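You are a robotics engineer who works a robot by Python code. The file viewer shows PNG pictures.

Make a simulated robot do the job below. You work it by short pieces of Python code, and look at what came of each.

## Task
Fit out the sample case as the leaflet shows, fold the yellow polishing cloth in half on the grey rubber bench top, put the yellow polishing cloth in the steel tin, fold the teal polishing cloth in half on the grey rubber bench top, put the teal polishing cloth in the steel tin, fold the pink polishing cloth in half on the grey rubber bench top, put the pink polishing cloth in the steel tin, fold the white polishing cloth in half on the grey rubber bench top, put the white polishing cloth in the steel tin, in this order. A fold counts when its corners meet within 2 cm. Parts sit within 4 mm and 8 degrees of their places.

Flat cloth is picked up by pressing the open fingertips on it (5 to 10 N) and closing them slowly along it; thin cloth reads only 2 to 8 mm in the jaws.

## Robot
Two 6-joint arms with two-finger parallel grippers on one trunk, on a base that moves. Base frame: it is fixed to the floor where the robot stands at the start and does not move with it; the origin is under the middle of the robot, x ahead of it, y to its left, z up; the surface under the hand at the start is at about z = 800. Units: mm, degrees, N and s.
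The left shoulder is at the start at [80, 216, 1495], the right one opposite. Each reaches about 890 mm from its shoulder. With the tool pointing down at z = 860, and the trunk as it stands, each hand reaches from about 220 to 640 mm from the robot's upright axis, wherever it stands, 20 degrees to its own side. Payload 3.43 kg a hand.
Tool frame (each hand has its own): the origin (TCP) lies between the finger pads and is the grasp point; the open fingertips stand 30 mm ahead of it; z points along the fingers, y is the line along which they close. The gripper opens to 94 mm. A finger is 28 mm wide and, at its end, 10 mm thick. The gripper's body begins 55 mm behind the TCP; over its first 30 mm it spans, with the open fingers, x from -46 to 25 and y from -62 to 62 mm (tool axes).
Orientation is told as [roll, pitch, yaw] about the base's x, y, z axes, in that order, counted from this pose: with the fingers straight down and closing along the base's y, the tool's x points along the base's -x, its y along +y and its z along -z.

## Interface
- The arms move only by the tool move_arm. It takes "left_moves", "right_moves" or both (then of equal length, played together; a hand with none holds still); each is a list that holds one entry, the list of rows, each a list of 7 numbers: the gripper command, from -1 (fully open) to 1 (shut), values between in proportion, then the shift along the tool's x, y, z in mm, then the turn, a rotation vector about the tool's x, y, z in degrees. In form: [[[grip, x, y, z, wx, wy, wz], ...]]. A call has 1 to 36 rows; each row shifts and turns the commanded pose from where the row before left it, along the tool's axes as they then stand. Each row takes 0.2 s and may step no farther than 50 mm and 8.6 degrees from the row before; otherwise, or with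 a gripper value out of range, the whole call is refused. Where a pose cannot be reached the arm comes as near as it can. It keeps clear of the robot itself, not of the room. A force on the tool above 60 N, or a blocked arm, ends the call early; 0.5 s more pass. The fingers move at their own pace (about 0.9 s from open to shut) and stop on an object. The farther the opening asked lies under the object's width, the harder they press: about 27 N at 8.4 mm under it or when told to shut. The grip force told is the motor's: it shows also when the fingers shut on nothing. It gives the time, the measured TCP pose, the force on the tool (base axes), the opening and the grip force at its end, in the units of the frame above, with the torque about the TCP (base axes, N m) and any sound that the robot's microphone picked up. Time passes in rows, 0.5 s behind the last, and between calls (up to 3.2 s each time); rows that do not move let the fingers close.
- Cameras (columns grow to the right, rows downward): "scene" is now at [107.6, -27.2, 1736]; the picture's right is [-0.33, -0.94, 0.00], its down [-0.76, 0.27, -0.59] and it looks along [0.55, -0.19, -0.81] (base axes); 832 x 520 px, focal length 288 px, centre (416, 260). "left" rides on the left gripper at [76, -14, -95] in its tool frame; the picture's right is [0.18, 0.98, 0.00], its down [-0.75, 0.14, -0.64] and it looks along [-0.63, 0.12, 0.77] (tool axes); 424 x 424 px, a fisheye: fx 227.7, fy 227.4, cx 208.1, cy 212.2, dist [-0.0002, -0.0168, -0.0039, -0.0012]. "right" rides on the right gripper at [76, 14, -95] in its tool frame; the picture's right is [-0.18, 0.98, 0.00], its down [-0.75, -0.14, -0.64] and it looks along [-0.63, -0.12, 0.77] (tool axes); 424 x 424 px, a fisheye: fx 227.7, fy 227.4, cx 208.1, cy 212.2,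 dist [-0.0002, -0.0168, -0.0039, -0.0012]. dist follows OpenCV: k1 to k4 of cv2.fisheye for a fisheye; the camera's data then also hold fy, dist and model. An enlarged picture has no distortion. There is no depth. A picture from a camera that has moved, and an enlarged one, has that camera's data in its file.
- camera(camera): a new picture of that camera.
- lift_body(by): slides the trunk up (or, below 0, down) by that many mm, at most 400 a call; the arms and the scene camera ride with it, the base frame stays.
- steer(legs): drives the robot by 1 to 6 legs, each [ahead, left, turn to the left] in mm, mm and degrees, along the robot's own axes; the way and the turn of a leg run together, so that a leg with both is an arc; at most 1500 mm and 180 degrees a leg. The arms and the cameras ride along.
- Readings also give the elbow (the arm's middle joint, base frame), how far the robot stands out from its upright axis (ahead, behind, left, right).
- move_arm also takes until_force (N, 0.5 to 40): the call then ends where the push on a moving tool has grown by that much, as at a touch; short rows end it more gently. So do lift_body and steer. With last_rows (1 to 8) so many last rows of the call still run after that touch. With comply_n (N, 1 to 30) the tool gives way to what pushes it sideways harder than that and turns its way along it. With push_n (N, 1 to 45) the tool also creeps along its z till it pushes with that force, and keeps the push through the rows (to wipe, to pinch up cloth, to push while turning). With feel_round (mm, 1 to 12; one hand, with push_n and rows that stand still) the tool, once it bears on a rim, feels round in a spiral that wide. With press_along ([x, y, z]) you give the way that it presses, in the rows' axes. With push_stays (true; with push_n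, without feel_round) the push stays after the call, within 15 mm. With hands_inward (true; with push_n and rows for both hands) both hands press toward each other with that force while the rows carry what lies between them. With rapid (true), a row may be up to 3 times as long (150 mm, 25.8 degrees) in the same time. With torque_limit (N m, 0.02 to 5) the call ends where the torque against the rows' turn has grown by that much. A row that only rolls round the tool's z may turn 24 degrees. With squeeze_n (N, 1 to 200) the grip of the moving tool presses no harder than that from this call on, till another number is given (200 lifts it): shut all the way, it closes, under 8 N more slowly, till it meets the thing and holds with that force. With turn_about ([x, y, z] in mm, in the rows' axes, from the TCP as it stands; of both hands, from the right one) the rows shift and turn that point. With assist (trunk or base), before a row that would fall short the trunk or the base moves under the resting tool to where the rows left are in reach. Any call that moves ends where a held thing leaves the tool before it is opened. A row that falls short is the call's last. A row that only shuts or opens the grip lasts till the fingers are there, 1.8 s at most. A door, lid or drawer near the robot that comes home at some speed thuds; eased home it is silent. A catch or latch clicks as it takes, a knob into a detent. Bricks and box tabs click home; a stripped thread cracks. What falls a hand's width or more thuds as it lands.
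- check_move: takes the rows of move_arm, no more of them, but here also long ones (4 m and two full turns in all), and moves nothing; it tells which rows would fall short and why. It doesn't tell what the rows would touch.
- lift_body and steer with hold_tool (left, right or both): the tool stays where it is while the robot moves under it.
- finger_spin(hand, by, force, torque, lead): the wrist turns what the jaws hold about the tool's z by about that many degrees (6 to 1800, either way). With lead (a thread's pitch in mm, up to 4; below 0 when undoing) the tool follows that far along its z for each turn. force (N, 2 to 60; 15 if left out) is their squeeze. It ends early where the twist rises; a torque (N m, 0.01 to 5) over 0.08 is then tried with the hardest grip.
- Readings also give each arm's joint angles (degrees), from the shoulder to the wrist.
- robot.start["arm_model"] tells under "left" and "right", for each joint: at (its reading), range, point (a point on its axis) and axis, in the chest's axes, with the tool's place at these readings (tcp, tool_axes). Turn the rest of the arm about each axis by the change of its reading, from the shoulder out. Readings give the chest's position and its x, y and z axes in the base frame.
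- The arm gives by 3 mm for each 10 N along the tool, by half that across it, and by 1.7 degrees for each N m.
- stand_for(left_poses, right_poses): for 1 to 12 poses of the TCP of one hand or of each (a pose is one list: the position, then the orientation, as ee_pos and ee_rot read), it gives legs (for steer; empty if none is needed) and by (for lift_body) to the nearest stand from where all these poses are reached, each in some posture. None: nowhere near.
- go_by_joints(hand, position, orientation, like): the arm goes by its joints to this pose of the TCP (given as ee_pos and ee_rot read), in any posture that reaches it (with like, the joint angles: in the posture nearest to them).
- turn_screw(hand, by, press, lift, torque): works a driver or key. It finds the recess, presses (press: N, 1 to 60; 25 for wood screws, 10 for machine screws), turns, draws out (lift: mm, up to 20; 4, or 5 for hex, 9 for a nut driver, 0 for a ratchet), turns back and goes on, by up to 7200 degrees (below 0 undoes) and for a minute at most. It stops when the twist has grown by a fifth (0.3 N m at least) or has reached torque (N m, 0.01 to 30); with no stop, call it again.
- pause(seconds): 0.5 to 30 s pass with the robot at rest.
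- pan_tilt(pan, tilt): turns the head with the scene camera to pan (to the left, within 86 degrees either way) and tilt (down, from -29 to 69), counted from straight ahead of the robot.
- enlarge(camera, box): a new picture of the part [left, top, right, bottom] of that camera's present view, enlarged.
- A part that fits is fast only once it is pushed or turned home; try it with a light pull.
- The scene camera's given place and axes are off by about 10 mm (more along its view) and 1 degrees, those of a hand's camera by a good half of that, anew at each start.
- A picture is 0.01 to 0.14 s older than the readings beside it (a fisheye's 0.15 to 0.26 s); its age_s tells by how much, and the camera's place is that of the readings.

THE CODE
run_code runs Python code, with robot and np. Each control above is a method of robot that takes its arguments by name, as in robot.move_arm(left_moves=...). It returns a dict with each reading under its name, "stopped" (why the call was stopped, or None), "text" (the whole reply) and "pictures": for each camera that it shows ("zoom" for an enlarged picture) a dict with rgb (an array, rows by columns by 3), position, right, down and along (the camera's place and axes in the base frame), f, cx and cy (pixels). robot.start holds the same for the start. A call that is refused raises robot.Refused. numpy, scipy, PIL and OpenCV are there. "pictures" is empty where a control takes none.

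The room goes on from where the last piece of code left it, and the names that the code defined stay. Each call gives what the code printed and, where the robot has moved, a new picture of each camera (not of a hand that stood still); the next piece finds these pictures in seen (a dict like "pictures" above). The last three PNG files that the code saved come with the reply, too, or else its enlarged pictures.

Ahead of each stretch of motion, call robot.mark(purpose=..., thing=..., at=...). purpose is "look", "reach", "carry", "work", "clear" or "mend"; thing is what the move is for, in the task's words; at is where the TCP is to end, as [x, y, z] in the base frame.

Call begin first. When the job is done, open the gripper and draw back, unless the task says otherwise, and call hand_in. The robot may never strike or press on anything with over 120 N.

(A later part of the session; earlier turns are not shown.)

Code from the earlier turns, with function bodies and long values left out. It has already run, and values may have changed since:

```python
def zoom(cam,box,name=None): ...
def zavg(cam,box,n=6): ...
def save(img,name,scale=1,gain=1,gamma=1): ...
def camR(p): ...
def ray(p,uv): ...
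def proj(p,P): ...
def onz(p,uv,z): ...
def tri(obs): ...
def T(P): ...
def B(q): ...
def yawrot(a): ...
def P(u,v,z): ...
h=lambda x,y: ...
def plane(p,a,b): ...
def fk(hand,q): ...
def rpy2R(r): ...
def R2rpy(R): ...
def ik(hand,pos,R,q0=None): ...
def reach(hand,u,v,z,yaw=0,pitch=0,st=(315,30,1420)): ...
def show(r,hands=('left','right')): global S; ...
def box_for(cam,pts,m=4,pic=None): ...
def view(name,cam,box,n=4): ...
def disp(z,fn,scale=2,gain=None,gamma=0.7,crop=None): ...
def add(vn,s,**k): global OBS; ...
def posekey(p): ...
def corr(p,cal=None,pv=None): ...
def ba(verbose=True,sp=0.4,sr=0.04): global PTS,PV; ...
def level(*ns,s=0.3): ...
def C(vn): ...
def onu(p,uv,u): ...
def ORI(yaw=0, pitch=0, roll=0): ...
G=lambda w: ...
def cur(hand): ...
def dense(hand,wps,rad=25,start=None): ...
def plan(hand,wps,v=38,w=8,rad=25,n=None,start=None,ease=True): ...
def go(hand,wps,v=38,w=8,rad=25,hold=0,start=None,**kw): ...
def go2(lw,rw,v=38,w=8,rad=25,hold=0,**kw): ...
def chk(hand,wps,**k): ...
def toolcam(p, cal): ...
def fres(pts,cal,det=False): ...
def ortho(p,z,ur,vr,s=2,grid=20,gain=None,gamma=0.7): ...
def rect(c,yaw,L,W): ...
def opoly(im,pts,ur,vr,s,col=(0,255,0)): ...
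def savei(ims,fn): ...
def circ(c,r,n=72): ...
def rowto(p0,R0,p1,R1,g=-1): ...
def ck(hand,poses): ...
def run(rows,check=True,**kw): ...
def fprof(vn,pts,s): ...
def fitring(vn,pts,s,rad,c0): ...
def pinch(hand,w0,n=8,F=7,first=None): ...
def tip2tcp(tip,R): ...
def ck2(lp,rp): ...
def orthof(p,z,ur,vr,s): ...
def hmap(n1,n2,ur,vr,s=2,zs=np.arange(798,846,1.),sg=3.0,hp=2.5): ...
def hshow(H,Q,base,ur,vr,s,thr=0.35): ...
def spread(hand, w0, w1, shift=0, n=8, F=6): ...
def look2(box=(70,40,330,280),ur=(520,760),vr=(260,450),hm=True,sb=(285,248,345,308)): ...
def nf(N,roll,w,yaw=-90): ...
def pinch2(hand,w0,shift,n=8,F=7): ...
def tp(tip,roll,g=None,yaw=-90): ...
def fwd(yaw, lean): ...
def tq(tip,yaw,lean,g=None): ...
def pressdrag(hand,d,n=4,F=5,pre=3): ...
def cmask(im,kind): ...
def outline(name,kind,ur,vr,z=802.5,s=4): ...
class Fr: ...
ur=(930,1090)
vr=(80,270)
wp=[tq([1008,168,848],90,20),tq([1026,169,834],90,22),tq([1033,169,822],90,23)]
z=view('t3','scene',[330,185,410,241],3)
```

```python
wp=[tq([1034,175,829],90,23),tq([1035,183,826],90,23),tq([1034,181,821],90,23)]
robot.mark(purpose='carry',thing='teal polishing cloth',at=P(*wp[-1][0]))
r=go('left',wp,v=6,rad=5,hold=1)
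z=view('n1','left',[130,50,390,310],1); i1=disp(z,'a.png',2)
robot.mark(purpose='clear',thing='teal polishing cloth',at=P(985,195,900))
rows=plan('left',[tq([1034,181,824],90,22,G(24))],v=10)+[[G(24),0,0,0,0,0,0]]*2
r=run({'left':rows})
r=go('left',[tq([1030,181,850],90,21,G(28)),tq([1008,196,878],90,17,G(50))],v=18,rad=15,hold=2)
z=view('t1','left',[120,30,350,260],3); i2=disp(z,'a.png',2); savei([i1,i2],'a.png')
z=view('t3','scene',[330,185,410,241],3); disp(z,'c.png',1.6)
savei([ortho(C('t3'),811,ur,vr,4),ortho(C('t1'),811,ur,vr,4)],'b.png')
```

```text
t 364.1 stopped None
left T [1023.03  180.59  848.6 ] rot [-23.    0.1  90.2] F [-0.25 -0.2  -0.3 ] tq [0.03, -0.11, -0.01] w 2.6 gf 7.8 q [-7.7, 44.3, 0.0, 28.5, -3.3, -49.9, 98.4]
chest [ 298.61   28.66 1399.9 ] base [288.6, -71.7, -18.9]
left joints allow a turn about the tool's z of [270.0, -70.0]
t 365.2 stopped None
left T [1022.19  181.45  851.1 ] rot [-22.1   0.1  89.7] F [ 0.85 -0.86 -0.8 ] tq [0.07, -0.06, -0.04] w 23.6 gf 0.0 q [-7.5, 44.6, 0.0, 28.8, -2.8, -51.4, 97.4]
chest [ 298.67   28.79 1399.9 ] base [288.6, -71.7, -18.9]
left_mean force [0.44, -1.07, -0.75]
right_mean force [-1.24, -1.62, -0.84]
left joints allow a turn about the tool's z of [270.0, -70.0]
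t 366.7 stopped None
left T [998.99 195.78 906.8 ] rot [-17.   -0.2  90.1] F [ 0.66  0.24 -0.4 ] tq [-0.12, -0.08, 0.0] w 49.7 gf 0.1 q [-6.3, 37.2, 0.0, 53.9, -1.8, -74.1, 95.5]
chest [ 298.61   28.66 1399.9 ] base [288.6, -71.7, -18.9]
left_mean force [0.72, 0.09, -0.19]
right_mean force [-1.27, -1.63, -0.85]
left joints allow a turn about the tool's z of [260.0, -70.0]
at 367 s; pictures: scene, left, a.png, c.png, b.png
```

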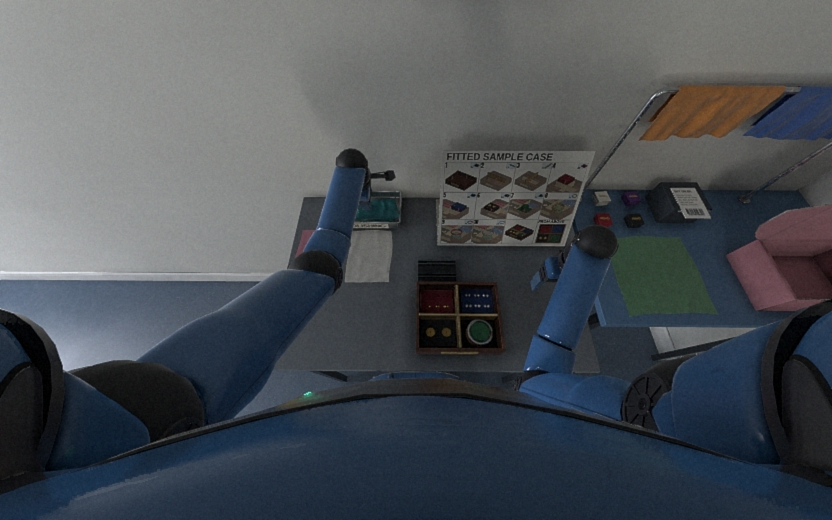

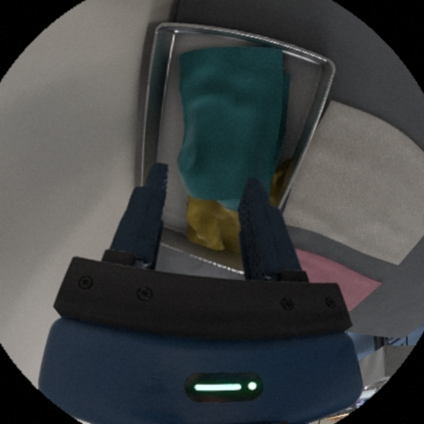

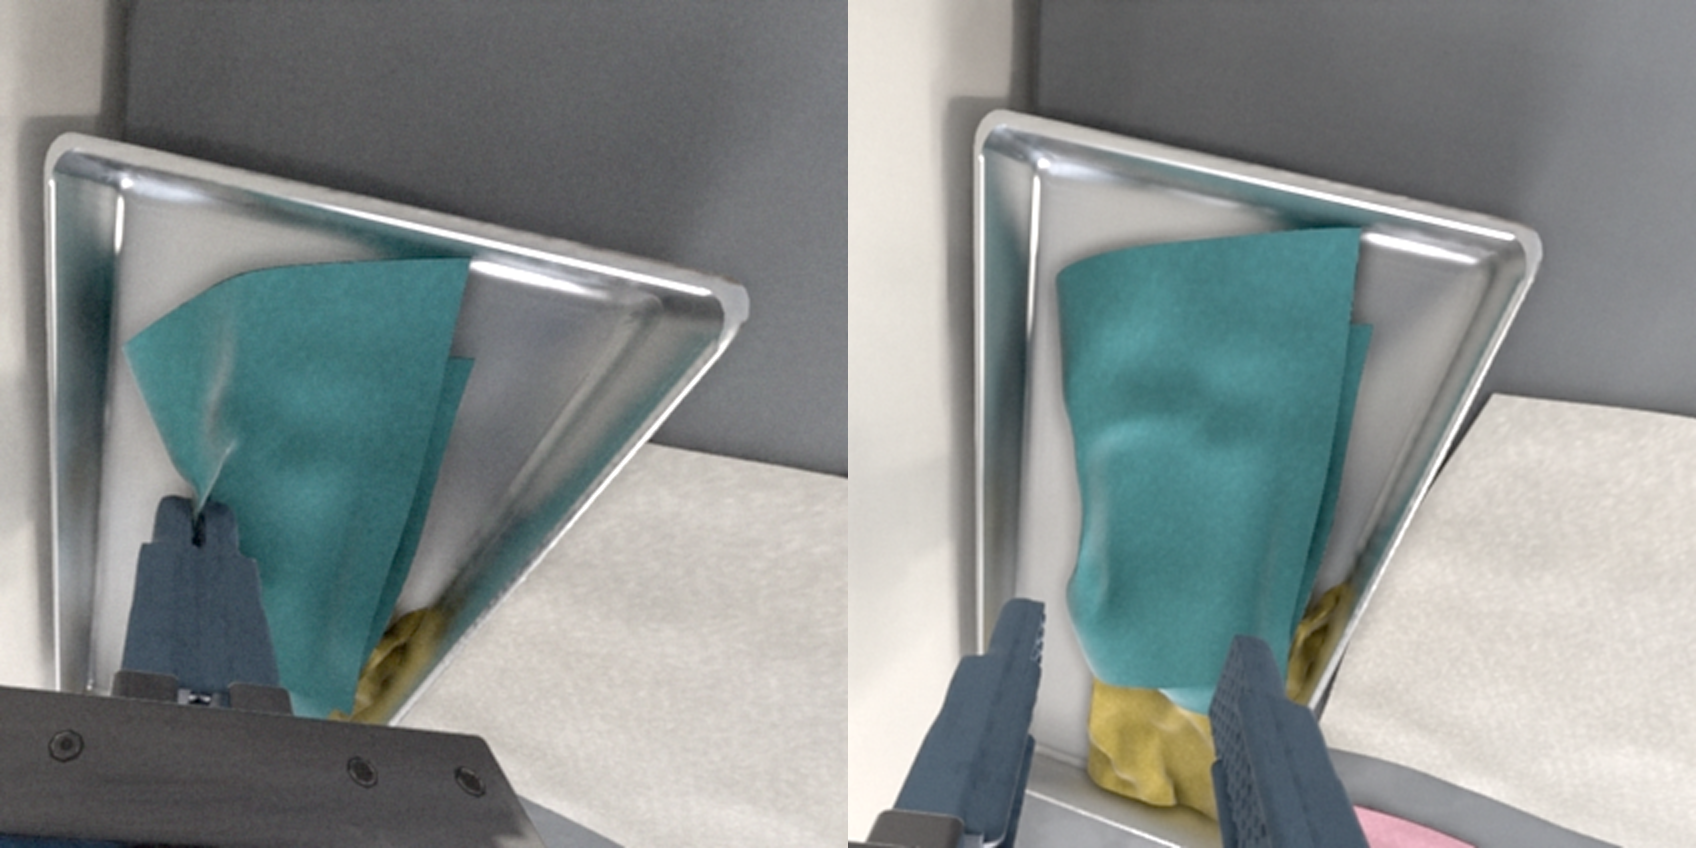

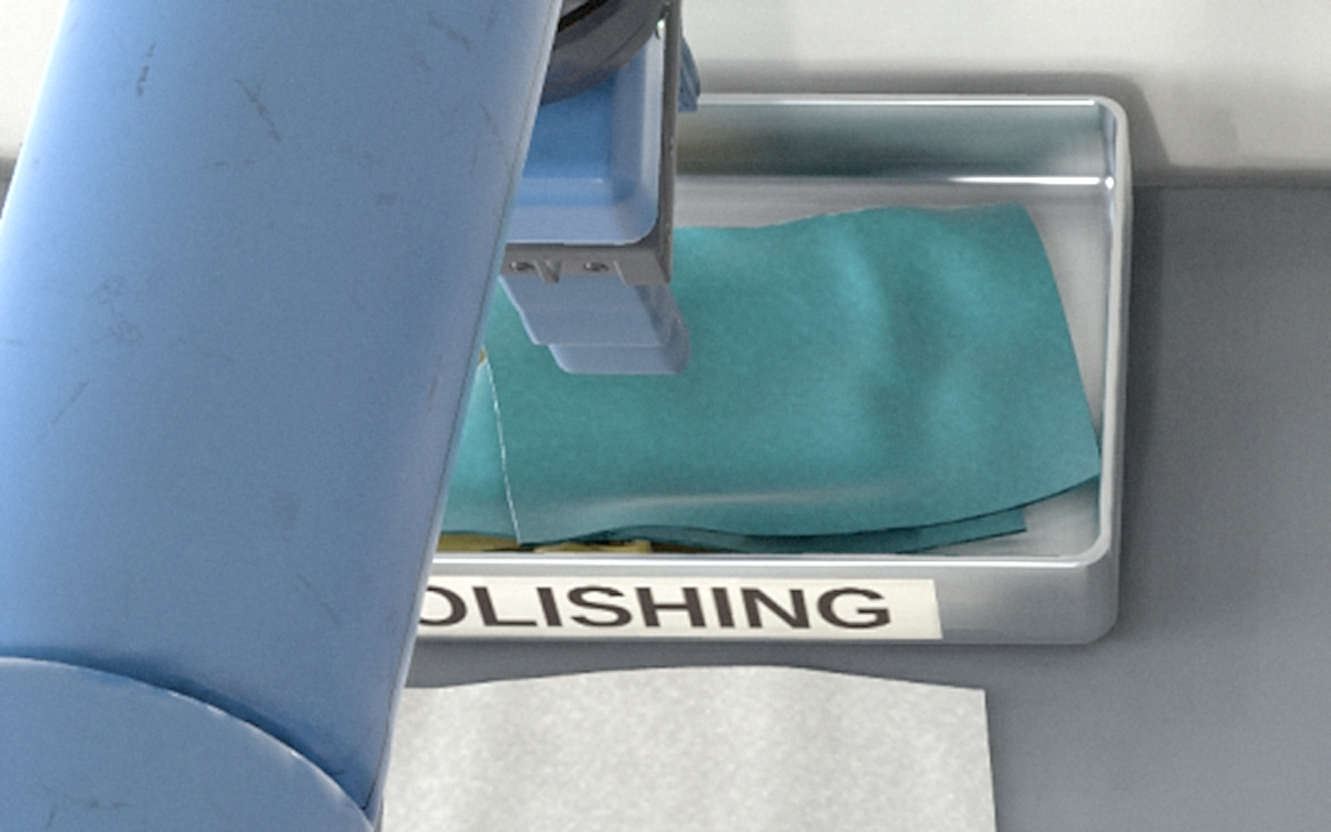

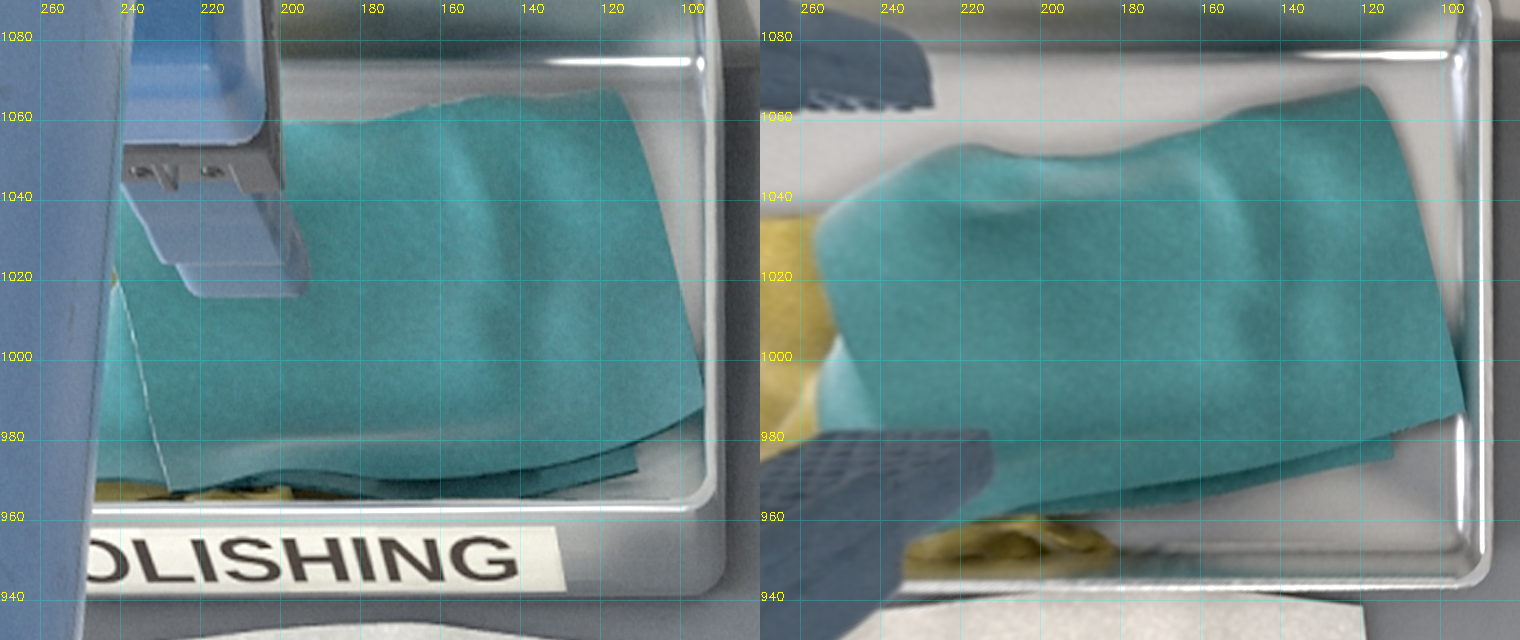

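```python
import inspect
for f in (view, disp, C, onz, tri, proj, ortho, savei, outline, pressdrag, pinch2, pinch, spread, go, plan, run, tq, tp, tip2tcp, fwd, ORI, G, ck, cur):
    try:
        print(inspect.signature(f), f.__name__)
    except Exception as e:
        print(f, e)
print(cur('left'))
r=robot.camera(camera='left'); r2=robot.camera(camera='scene')
from PIL import Image
Image.fromarray(r['pictures']['left']['rgb']).resize((848,848),Image.LANCZOS).save('l.png')
Image.fromarray(r2['pictures']['scene']['rgb']).resize((1664,1040),Image.LANCZOS).save('s.png')
print(r['text'])
```

```text
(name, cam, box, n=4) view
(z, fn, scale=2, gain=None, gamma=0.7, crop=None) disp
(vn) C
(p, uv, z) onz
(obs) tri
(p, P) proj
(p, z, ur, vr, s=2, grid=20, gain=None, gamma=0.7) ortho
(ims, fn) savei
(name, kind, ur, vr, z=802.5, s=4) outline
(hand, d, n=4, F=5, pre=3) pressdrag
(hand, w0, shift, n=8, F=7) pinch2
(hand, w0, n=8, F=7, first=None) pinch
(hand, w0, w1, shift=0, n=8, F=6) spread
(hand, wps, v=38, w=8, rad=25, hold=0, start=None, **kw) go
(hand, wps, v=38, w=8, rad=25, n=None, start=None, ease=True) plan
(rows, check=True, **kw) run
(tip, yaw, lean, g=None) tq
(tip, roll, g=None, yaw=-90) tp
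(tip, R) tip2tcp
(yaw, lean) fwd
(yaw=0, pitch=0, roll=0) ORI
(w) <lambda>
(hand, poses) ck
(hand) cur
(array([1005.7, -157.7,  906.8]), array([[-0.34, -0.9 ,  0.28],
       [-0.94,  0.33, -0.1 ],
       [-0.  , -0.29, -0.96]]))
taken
at 367 s; pictures: l.png, s.png
```

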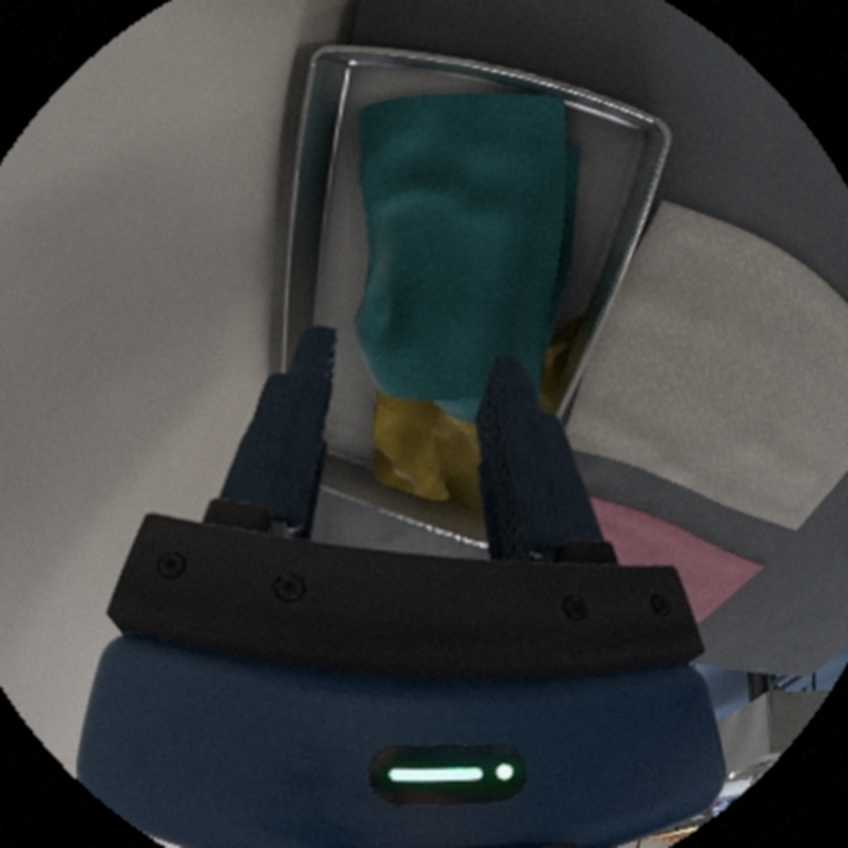

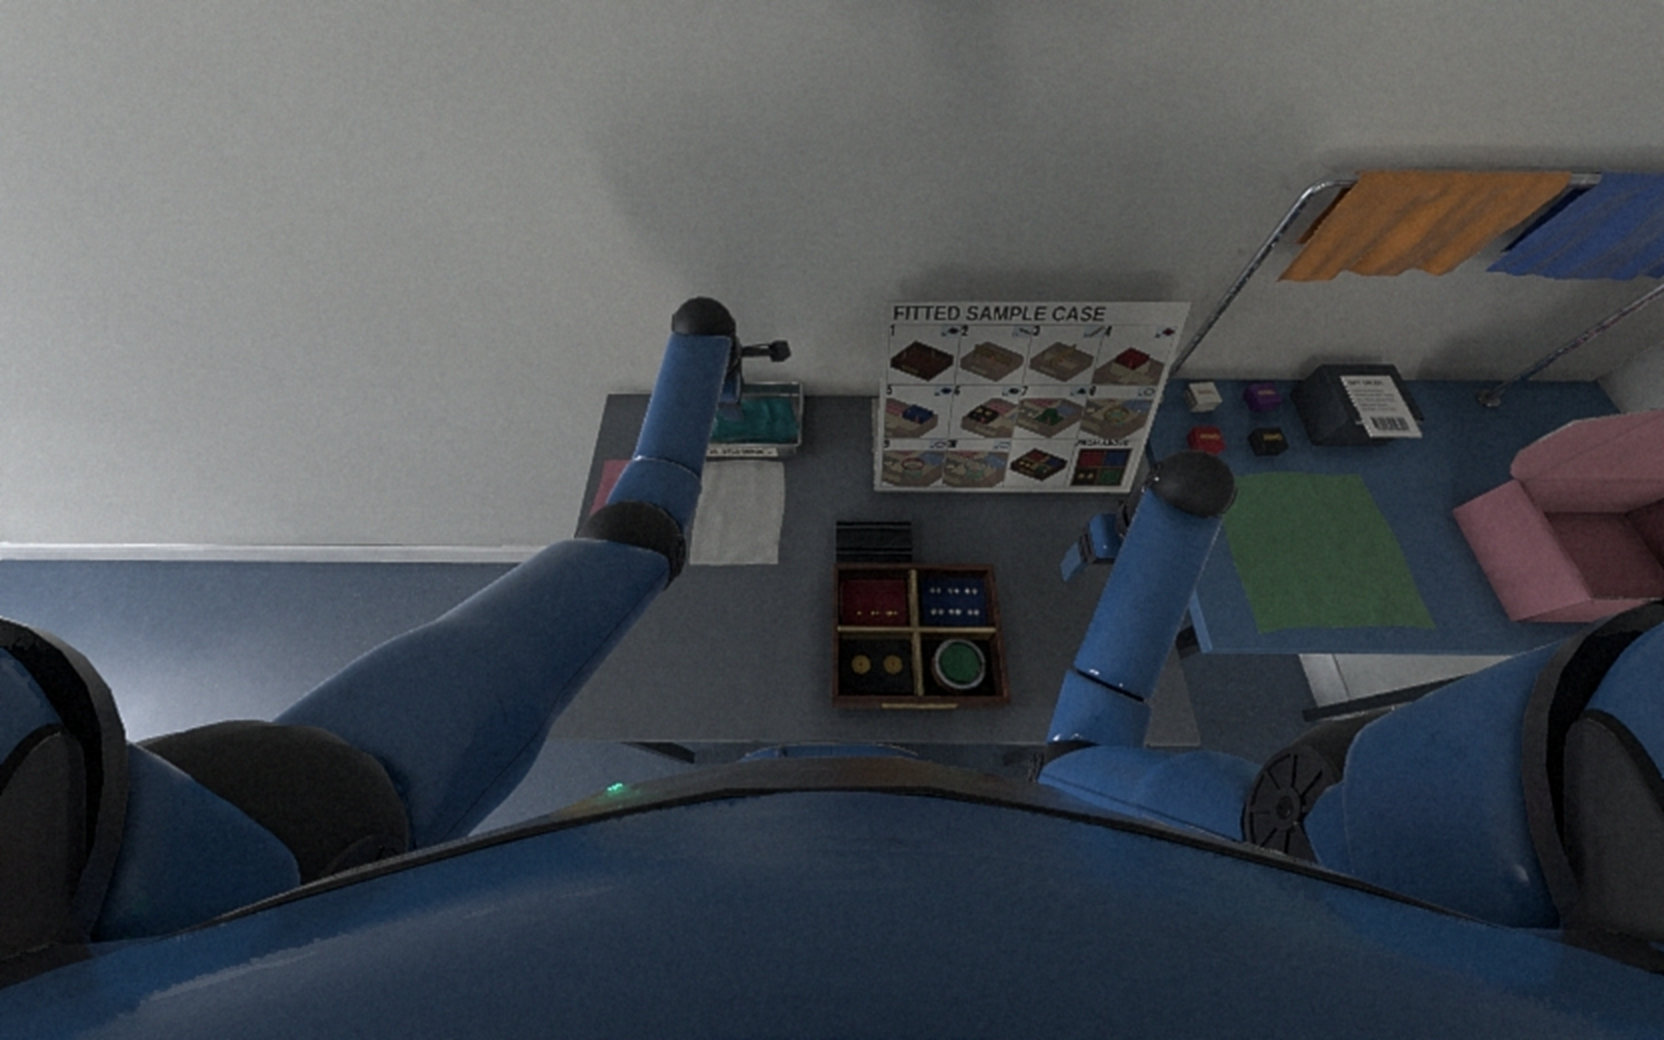

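```python
import dis
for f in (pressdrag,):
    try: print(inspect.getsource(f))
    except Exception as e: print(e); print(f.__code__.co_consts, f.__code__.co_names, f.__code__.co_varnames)
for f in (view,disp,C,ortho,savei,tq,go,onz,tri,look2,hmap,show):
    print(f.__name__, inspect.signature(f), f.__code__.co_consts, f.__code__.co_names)
z=view('tl','left',[160,20,330,260],4)
print(type(z))
im=ortho(C('tl'),812,(930,1090),(80,290),4)
savei([im],'o.png')
disp(z,'d.png')
```

```text
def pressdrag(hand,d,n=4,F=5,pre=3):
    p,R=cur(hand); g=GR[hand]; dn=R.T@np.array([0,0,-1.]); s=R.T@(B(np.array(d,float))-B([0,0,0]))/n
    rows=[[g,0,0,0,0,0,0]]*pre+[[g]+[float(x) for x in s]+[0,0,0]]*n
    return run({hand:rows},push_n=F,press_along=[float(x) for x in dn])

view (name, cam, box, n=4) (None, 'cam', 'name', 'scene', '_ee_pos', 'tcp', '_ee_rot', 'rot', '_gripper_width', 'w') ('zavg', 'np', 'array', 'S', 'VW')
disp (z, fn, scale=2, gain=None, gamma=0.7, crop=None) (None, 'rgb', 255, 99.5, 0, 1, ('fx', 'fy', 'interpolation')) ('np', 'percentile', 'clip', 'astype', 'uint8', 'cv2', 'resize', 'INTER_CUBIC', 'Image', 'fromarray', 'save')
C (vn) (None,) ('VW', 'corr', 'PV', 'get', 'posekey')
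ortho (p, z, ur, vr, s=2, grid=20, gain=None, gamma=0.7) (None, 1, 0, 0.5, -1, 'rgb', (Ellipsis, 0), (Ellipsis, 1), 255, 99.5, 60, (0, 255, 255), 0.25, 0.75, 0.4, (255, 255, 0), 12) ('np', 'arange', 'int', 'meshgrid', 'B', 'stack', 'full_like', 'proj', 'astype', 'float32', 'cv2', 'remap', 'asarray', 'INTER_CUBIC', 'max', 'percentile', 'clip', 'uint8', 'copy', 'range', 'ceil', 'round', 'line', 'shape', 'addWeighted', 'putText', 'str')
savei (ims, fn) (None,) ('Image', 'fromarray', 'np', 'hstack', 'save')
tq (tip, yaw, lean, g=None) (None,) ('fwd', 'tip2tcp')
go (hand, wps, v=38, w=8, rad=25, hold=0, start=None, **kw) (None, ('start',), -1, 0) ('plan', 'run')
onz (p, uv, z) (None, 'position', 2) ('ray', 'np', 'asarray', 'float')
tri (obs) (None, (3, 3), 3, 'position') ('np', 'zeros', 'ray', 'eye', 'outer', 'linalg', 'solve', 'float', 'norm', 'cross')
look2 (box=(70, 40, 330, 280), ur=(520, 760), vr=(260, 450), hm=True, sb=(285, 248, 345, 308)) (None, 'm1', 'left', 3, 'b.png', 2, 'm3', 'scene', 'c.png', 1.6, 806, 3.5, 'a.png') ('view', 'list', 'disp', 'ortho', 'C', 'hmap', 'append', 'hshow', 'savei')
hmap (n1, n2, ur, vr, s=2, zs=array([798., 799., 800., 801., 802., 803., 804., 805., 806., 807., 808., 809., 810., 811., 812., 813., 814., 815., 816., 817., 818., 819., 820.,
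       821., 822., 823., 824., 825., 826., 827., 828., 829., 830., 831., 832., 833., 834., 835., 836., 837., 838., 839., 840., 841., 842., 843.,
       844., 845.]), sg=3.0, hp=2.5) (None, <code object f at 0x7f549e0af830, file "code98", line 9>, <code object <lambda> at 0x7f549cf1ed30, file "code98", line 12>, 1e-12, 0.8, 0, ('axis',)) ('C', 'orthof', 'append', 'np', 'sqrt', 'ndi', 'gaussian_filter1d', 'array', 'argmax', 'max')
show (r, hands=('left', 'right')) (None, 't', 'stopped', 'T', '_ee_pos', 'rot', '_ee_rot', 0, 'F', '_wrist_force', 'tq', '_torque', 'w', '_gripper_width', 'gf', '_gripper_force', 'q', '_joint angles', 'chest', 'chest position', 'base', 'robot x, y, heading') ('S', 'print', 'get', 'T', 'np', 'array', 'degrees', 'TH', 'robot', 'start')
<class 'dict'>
at 367 s; pictures: o.png, d.png
```

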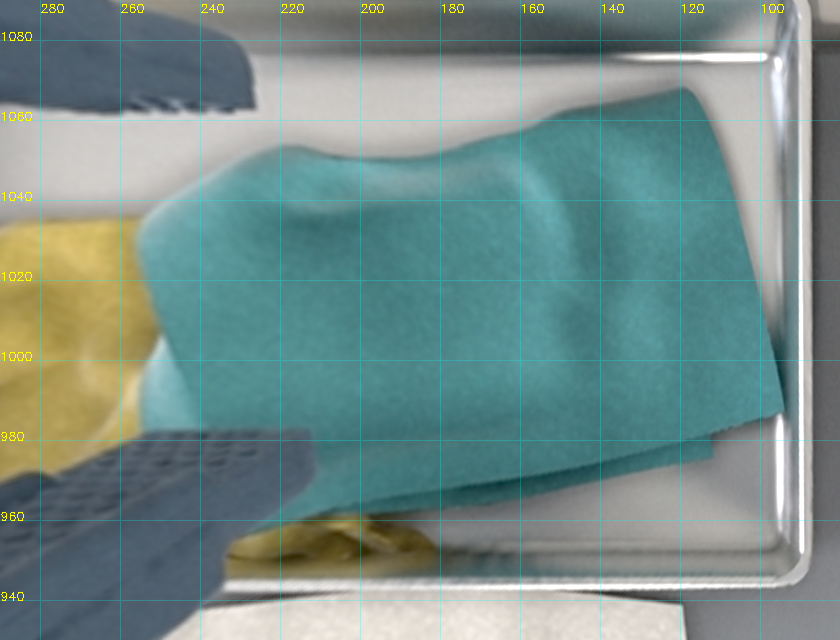

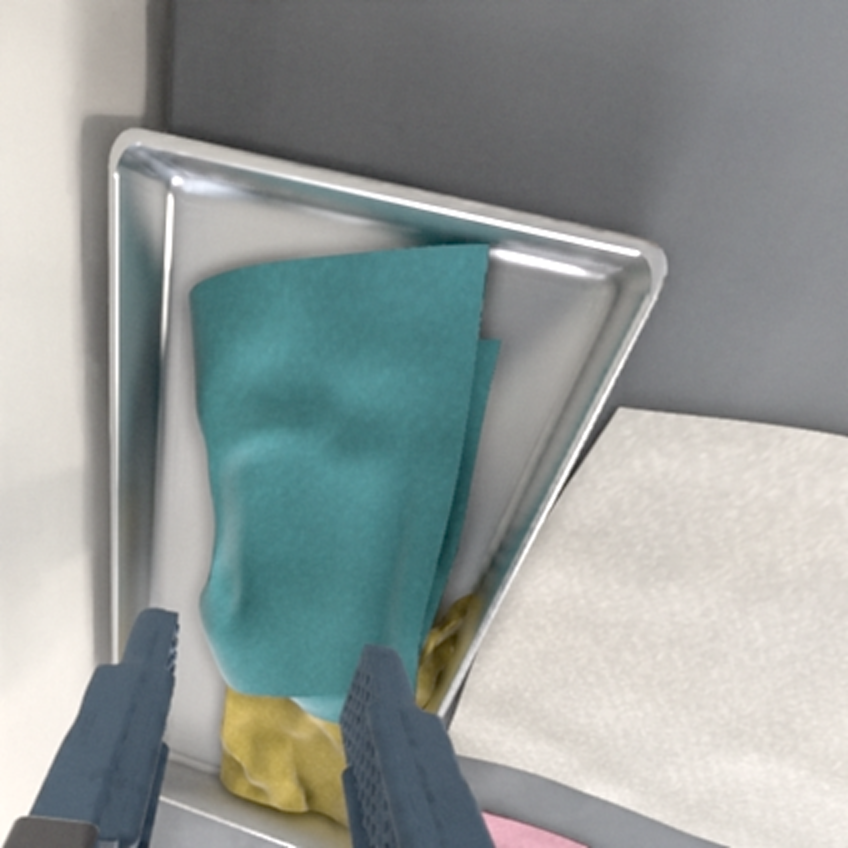

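```python
wp=[tq((996,165,850),90,14,G(10)), tq((992,156,818),90,13,G(0))]
print(ck('left',[(w[0],w[1]) for w in wp]))
robot.mark(purpose='mend',thing='teal polishing cloth',at=[float(x) for x in wp[-1][0]])
r=go('left',wp,v=25); show(r,('left',))
r=pressdrag('left',[-6,16,0],n=5,F=4,pre=4); show(r,('left',))
z=view('tl','left',[130,20,350,260],4)
disp(z,'d.png')
savei([ortho(C('tl'),810,(930,1090),(80,290),4)],'o.png')
```

```text
every row is in reach
t 368.2 stopped None
left T [985.46 156.06 847.8 ] rot [-12.8   0.1  90.2] F [1.04 0.06 0.  ] tq [0.14, 0.08, 0.06] w 0.0 gf 18.1 q [-10.1, 42.6, 0.0, 33.9, -2.2, -63.8, 100.0]
chest [ 298.83   28.63 1399.9 ] base [288.6, -71.7, -18.9]
left joints allow a turn about the tool's z of [270.0, -70.0]
t 368.2 stopped None
left T [985.46 156.06 847.8 ] rot [-12.8   0.1  90.2] F [1.04 0.06 0.  ] tq [0.14, 0.08, 0.06] w 0.0 gf 18.1 q [-10.1, 42.6, 0.0, 33.9, -2.2, -63.8, 100.0]
chest [ 298.83   28.63 1399.9 ] base [288.6, -71.7, -18.9]
left joints allow a turn about the tool's z of [270.0, -70.0]
t 370.4 stopped None
left T [980.05 170.9  839.4 ] rot [-13.    0.2  90.2] F [ 2.23 -1.74  4.4 ] tq [0.23, -0.05, 0.13] w 0.0 gf 18.5 q [-8.7, 40.9, 0.0, 35.3, -1.7, -63.4, 98.3]
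chest [ 297.91   28.51 1399.9 ] base [288.6, -71.6, -18.9]
left joints allow a turn about the tool's z of [270.0, -70.0]
t 370.4 stopped None
left T [980.05 170.9  839.4 ] rot [-13.    0.2  90.2] F [ 2.23 -1.74  4.4 ] tq [0.23, -0.05, 0.13] w 0.0 gf 18.5 q [-8.7, 40.9, 0.0, 35.3, -1.7, -63.4, 98.3]
chest [ 297.91   28.51 1399.9 ] base [288.6, -71.6, -18.9]
left joints allow a turn about the tool's z of [270.0, -70.0]
at 370 s; pictures: scene, left, d.png, o.png
```

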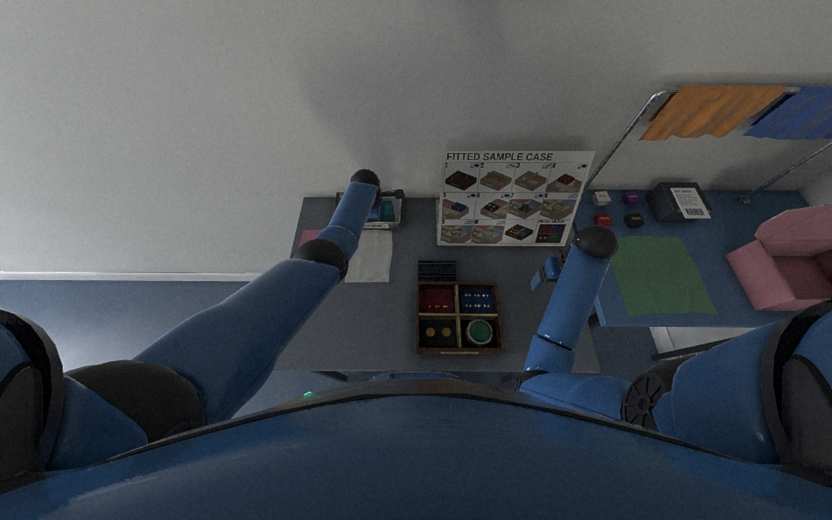

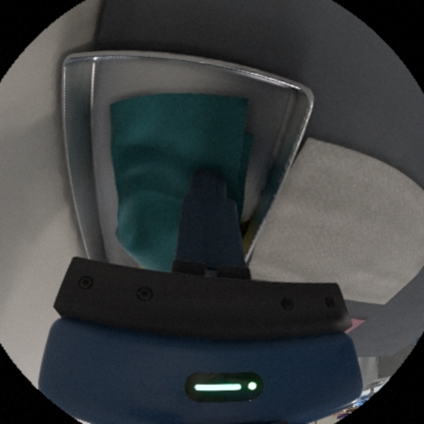

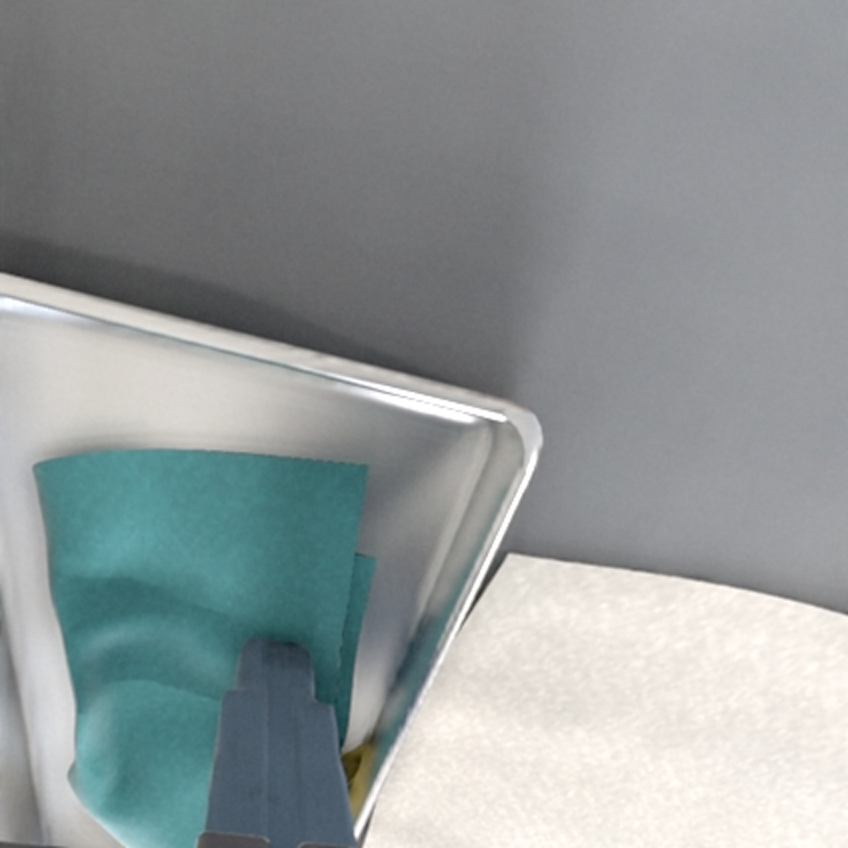

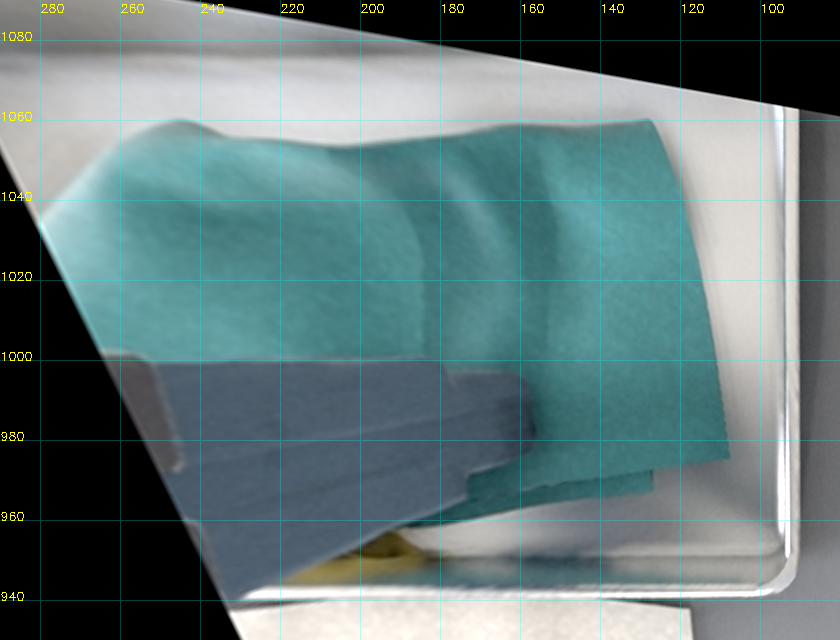

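```python
wp=[tq((987,171,830),90,13,G(0)), tq((1005,225,868),90,16,G(0))]
print(ck('left',[(w[0],w[1]) for w in wp]))
robot.mark(purpose='look',thing='teal polishing cloth',at=[float(x) for x in wp[-1][0]])
r=go('left',wp,v=28,rad=12)
z=view('t2','left',[150,70,350,270],4)
disp(z,'d.png')
z3=view('t3','left',[110,0,330,220],4)
savei([ortho(C('t2'),820,(930,1090),(130,330),4)],'o.png')
savei([ortho(C('t3'),810,(930,1090),(80,280),4)],'o2.png')
```

```text
every row is in reach
t 371.9 stopped None
left T [995.51 225.8  894.1 ] rot [-16.   -0.3  89.8] F [ 1.02 -1.33 -0.5 ] tq [0.27, -0.11, -0.02] w 0.0 gf 18.6 q [-3.3, 37.2, 0.0, 51.9, -0.9, -73.1, 92.0]
chest [ 298.51   28.62 1399.9 ] base [288.6, -71.7, -18.9]
left joints allow a turn about the tool's z of [260.0, -80.0]
at 372 s; pictures: scene, left, d.png, o.png, o2.png
```

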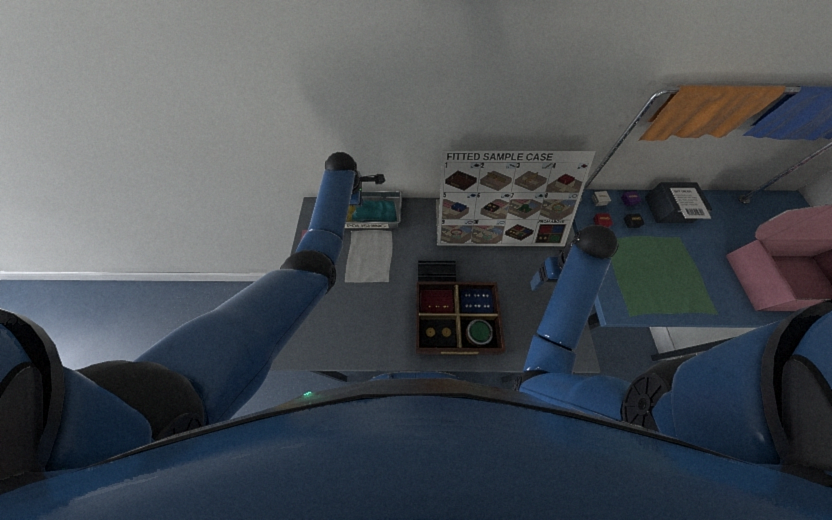

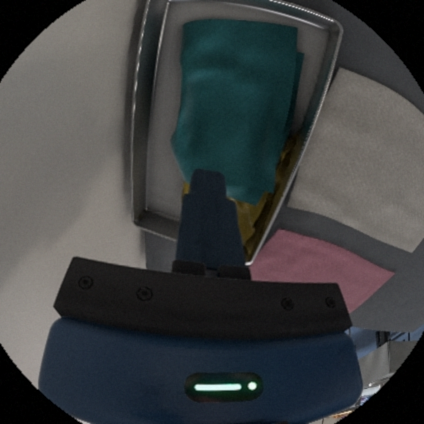

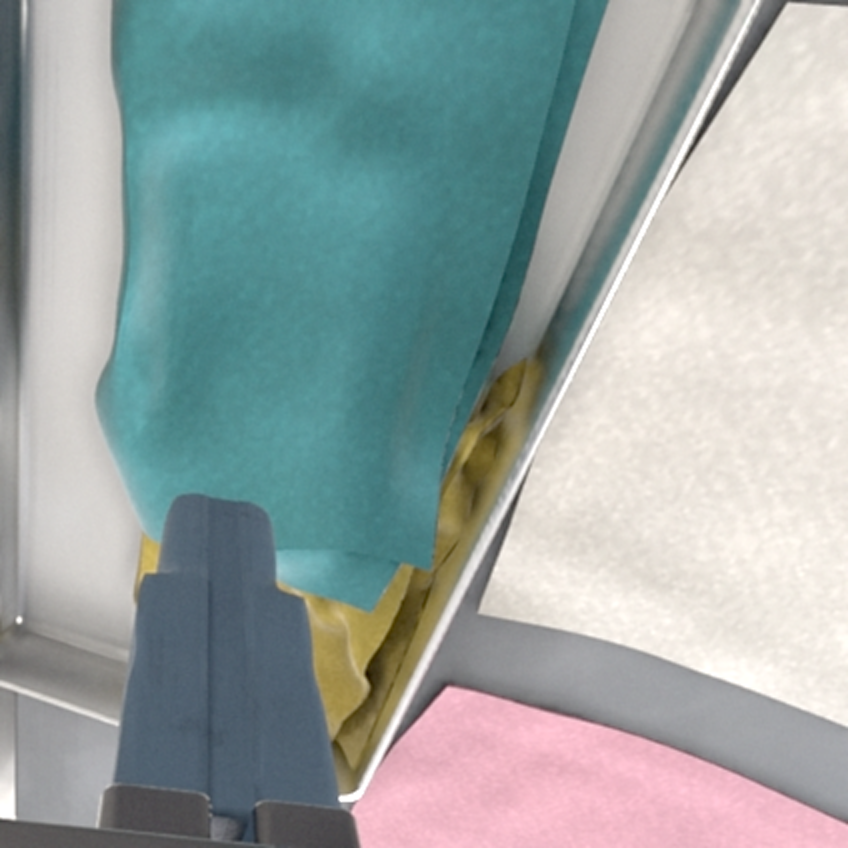

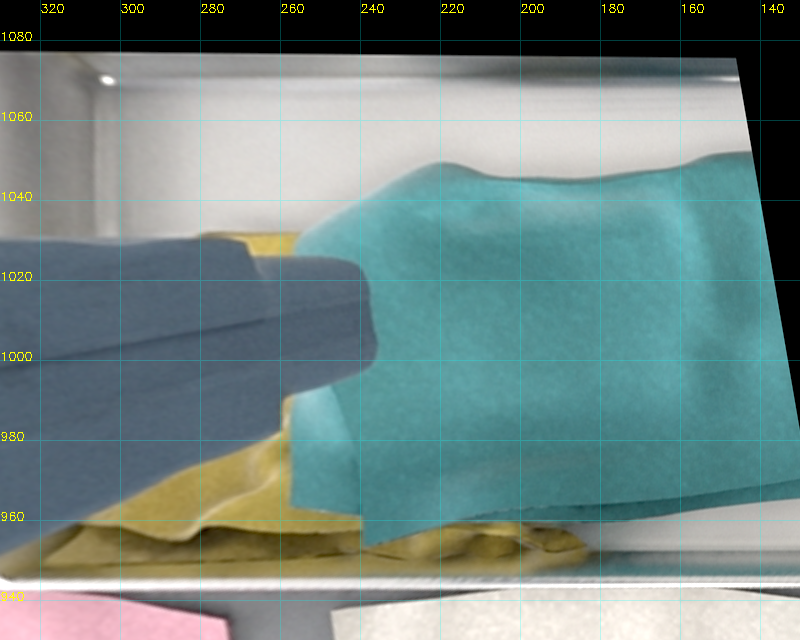

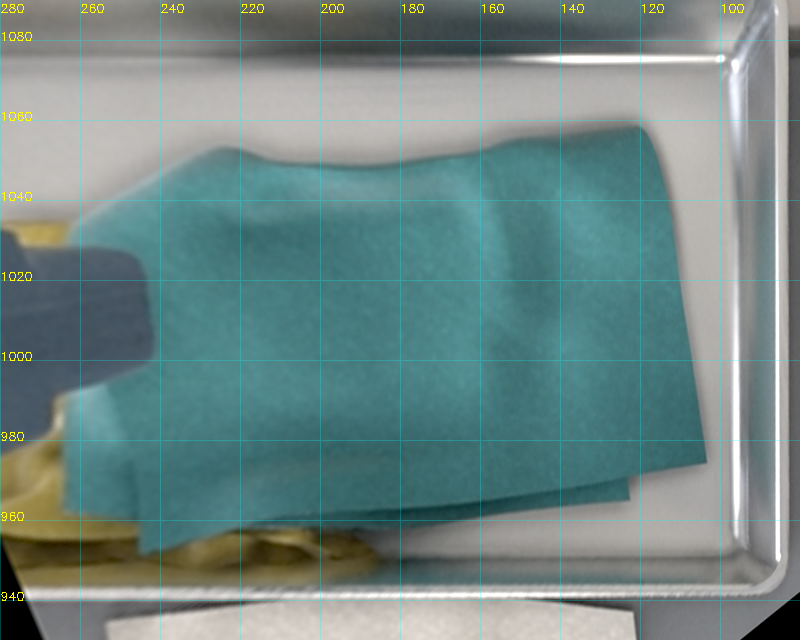

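```python
for lean in (12,15,18,21):
    wp=[tq((1000,150,868),45,18,G(20)), tq((996,82,856),0,lean,G(36)), tq((996,82,812),0,lean,G(36))]
    print(lean, ck('left',[(w[0],w[1]) for w in wp]))
z=view('s1','scene',[322,160,462,250],4); disp(z,'d.png')
c=C('s1')
# leaflet left edge
print(z['rgb'].shape)
```

```text
12 left hand would fall short: row 3 (row 3: the arm is stretched; short by 20.0 mm and 0.0 degrees; the last pose is in reach with the trunk moved by -150.0 mm; with assist the robot looks for a place from which the rows are in reach)
15 left hand would fall short: row 3 (row 3: the arm is stretched; short by 4.0 mm and 0.0 degrees; the last pose is in reach with the trunk moved by -150.0 mm; with assist the robot looks for a place from which the rows are in reach)
18 every row is in reach
21 every row is in reach
(520, 832, 3)
at 372 s; pictures: scene, d.png
```

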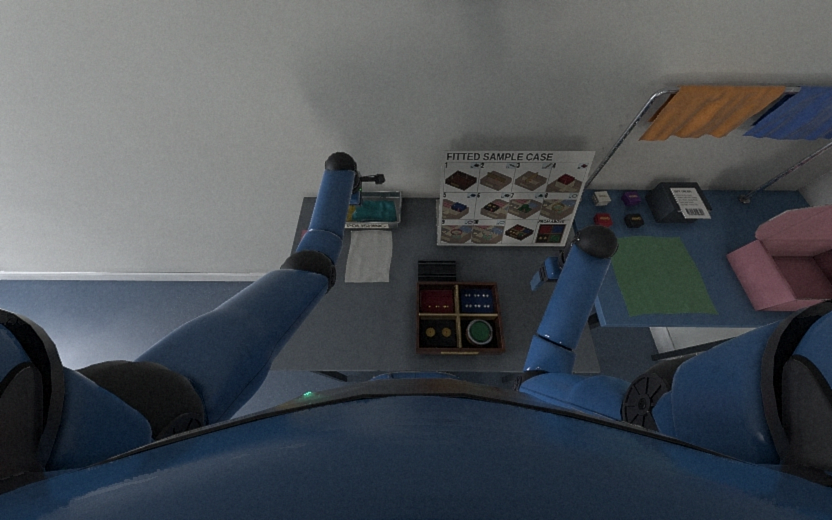

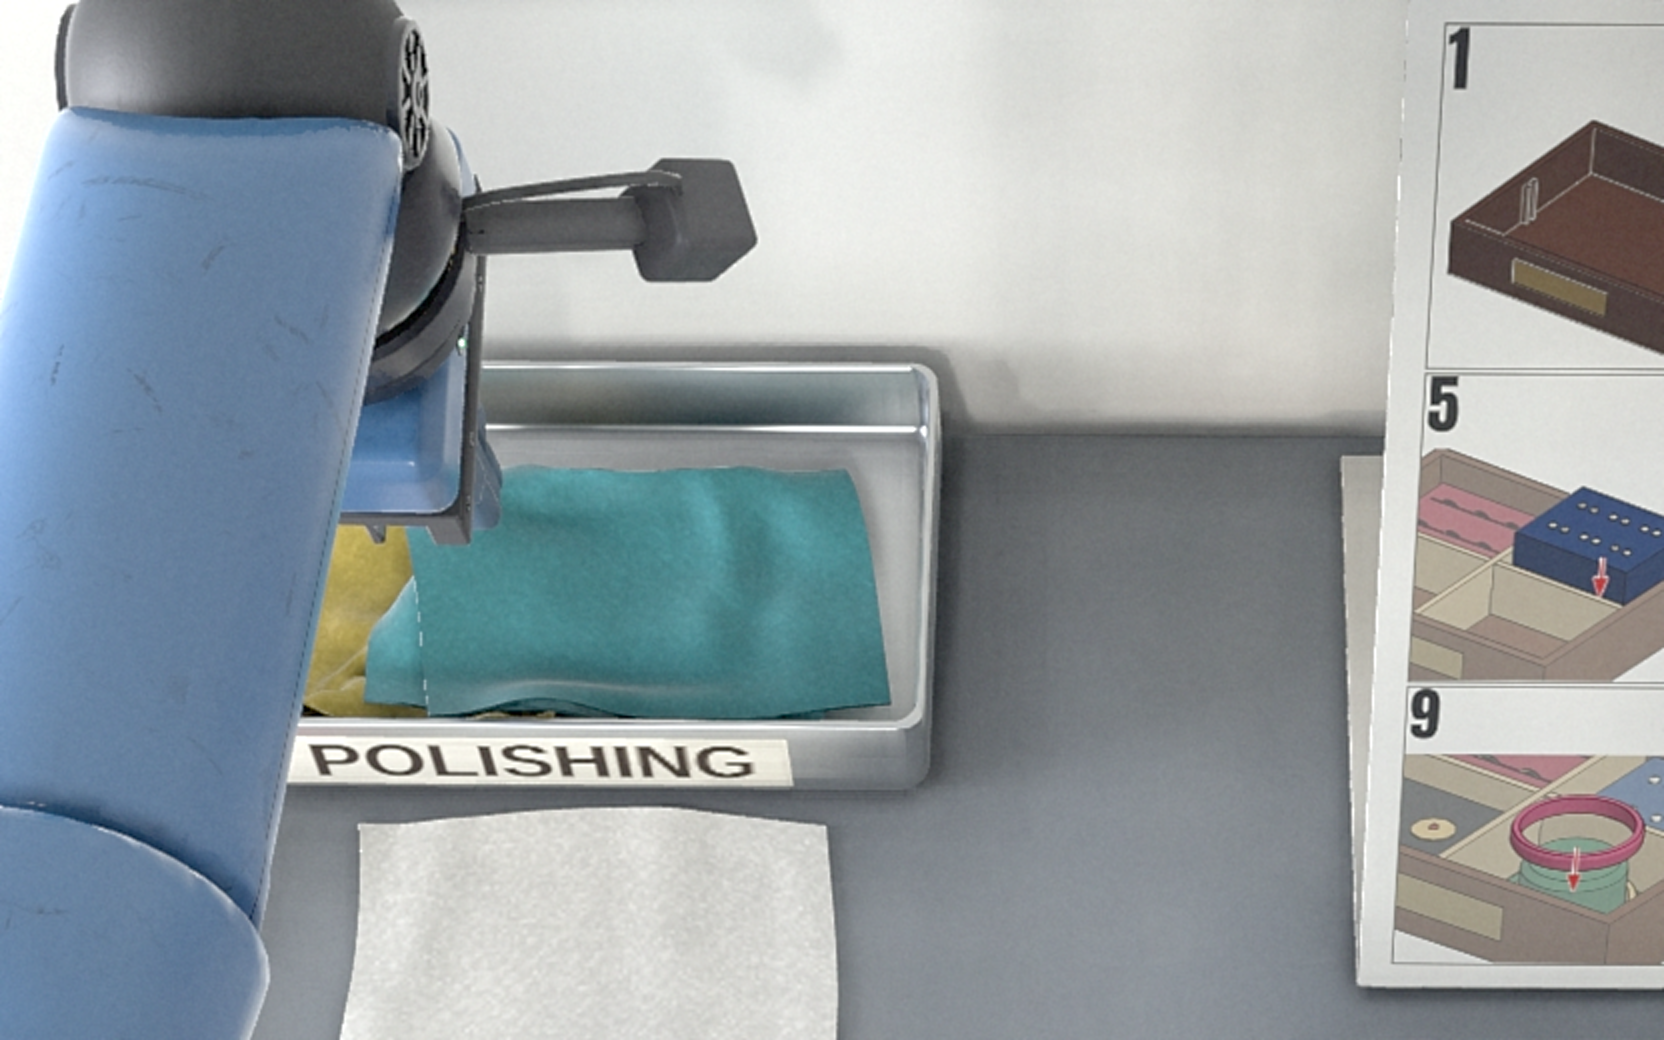

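```python
wp=[tq((1000,140,868),30,19,G(36)), tq((996,83,858),0,19,G(36)), tq((996,83,822),0,19,G(36))]
print(ck('left',[(w[0],w[1]) for w in wp]))
robot.mark(purpose='mend',thing='teal polishing cloth',at=[float(x) for x in wp[-1][0]])
r=go('left',wp,v=24,rad=12)
z=view('t2','left',[70,60,290,280],4)
disp(z,'d.png')
savei([ortho(C('t2'),809,(930,1090),(50,290),4)],'o.png')
```

```text
every row is in reach
t 375.1 stopped None
left T [986.51  82.69 850.6 ] rot [  0.  -18.7   0.1] F [ 1.39 -1.2  -0.8 ] tq [0.34, -0.11, 0.24] w 35.4 gf 0.0 q [-17.8, 42.0, 0.0, 34.4, -6.3, -58.6, 19.2]
chest [ 298.85   28.85 1399.9 ] base [288.6, -71.7, -18.9]
left joints allow a turn about the tool's z of [190.0, -150.0]
at 375 s; pictures: scene, left, d.png, o.png
```

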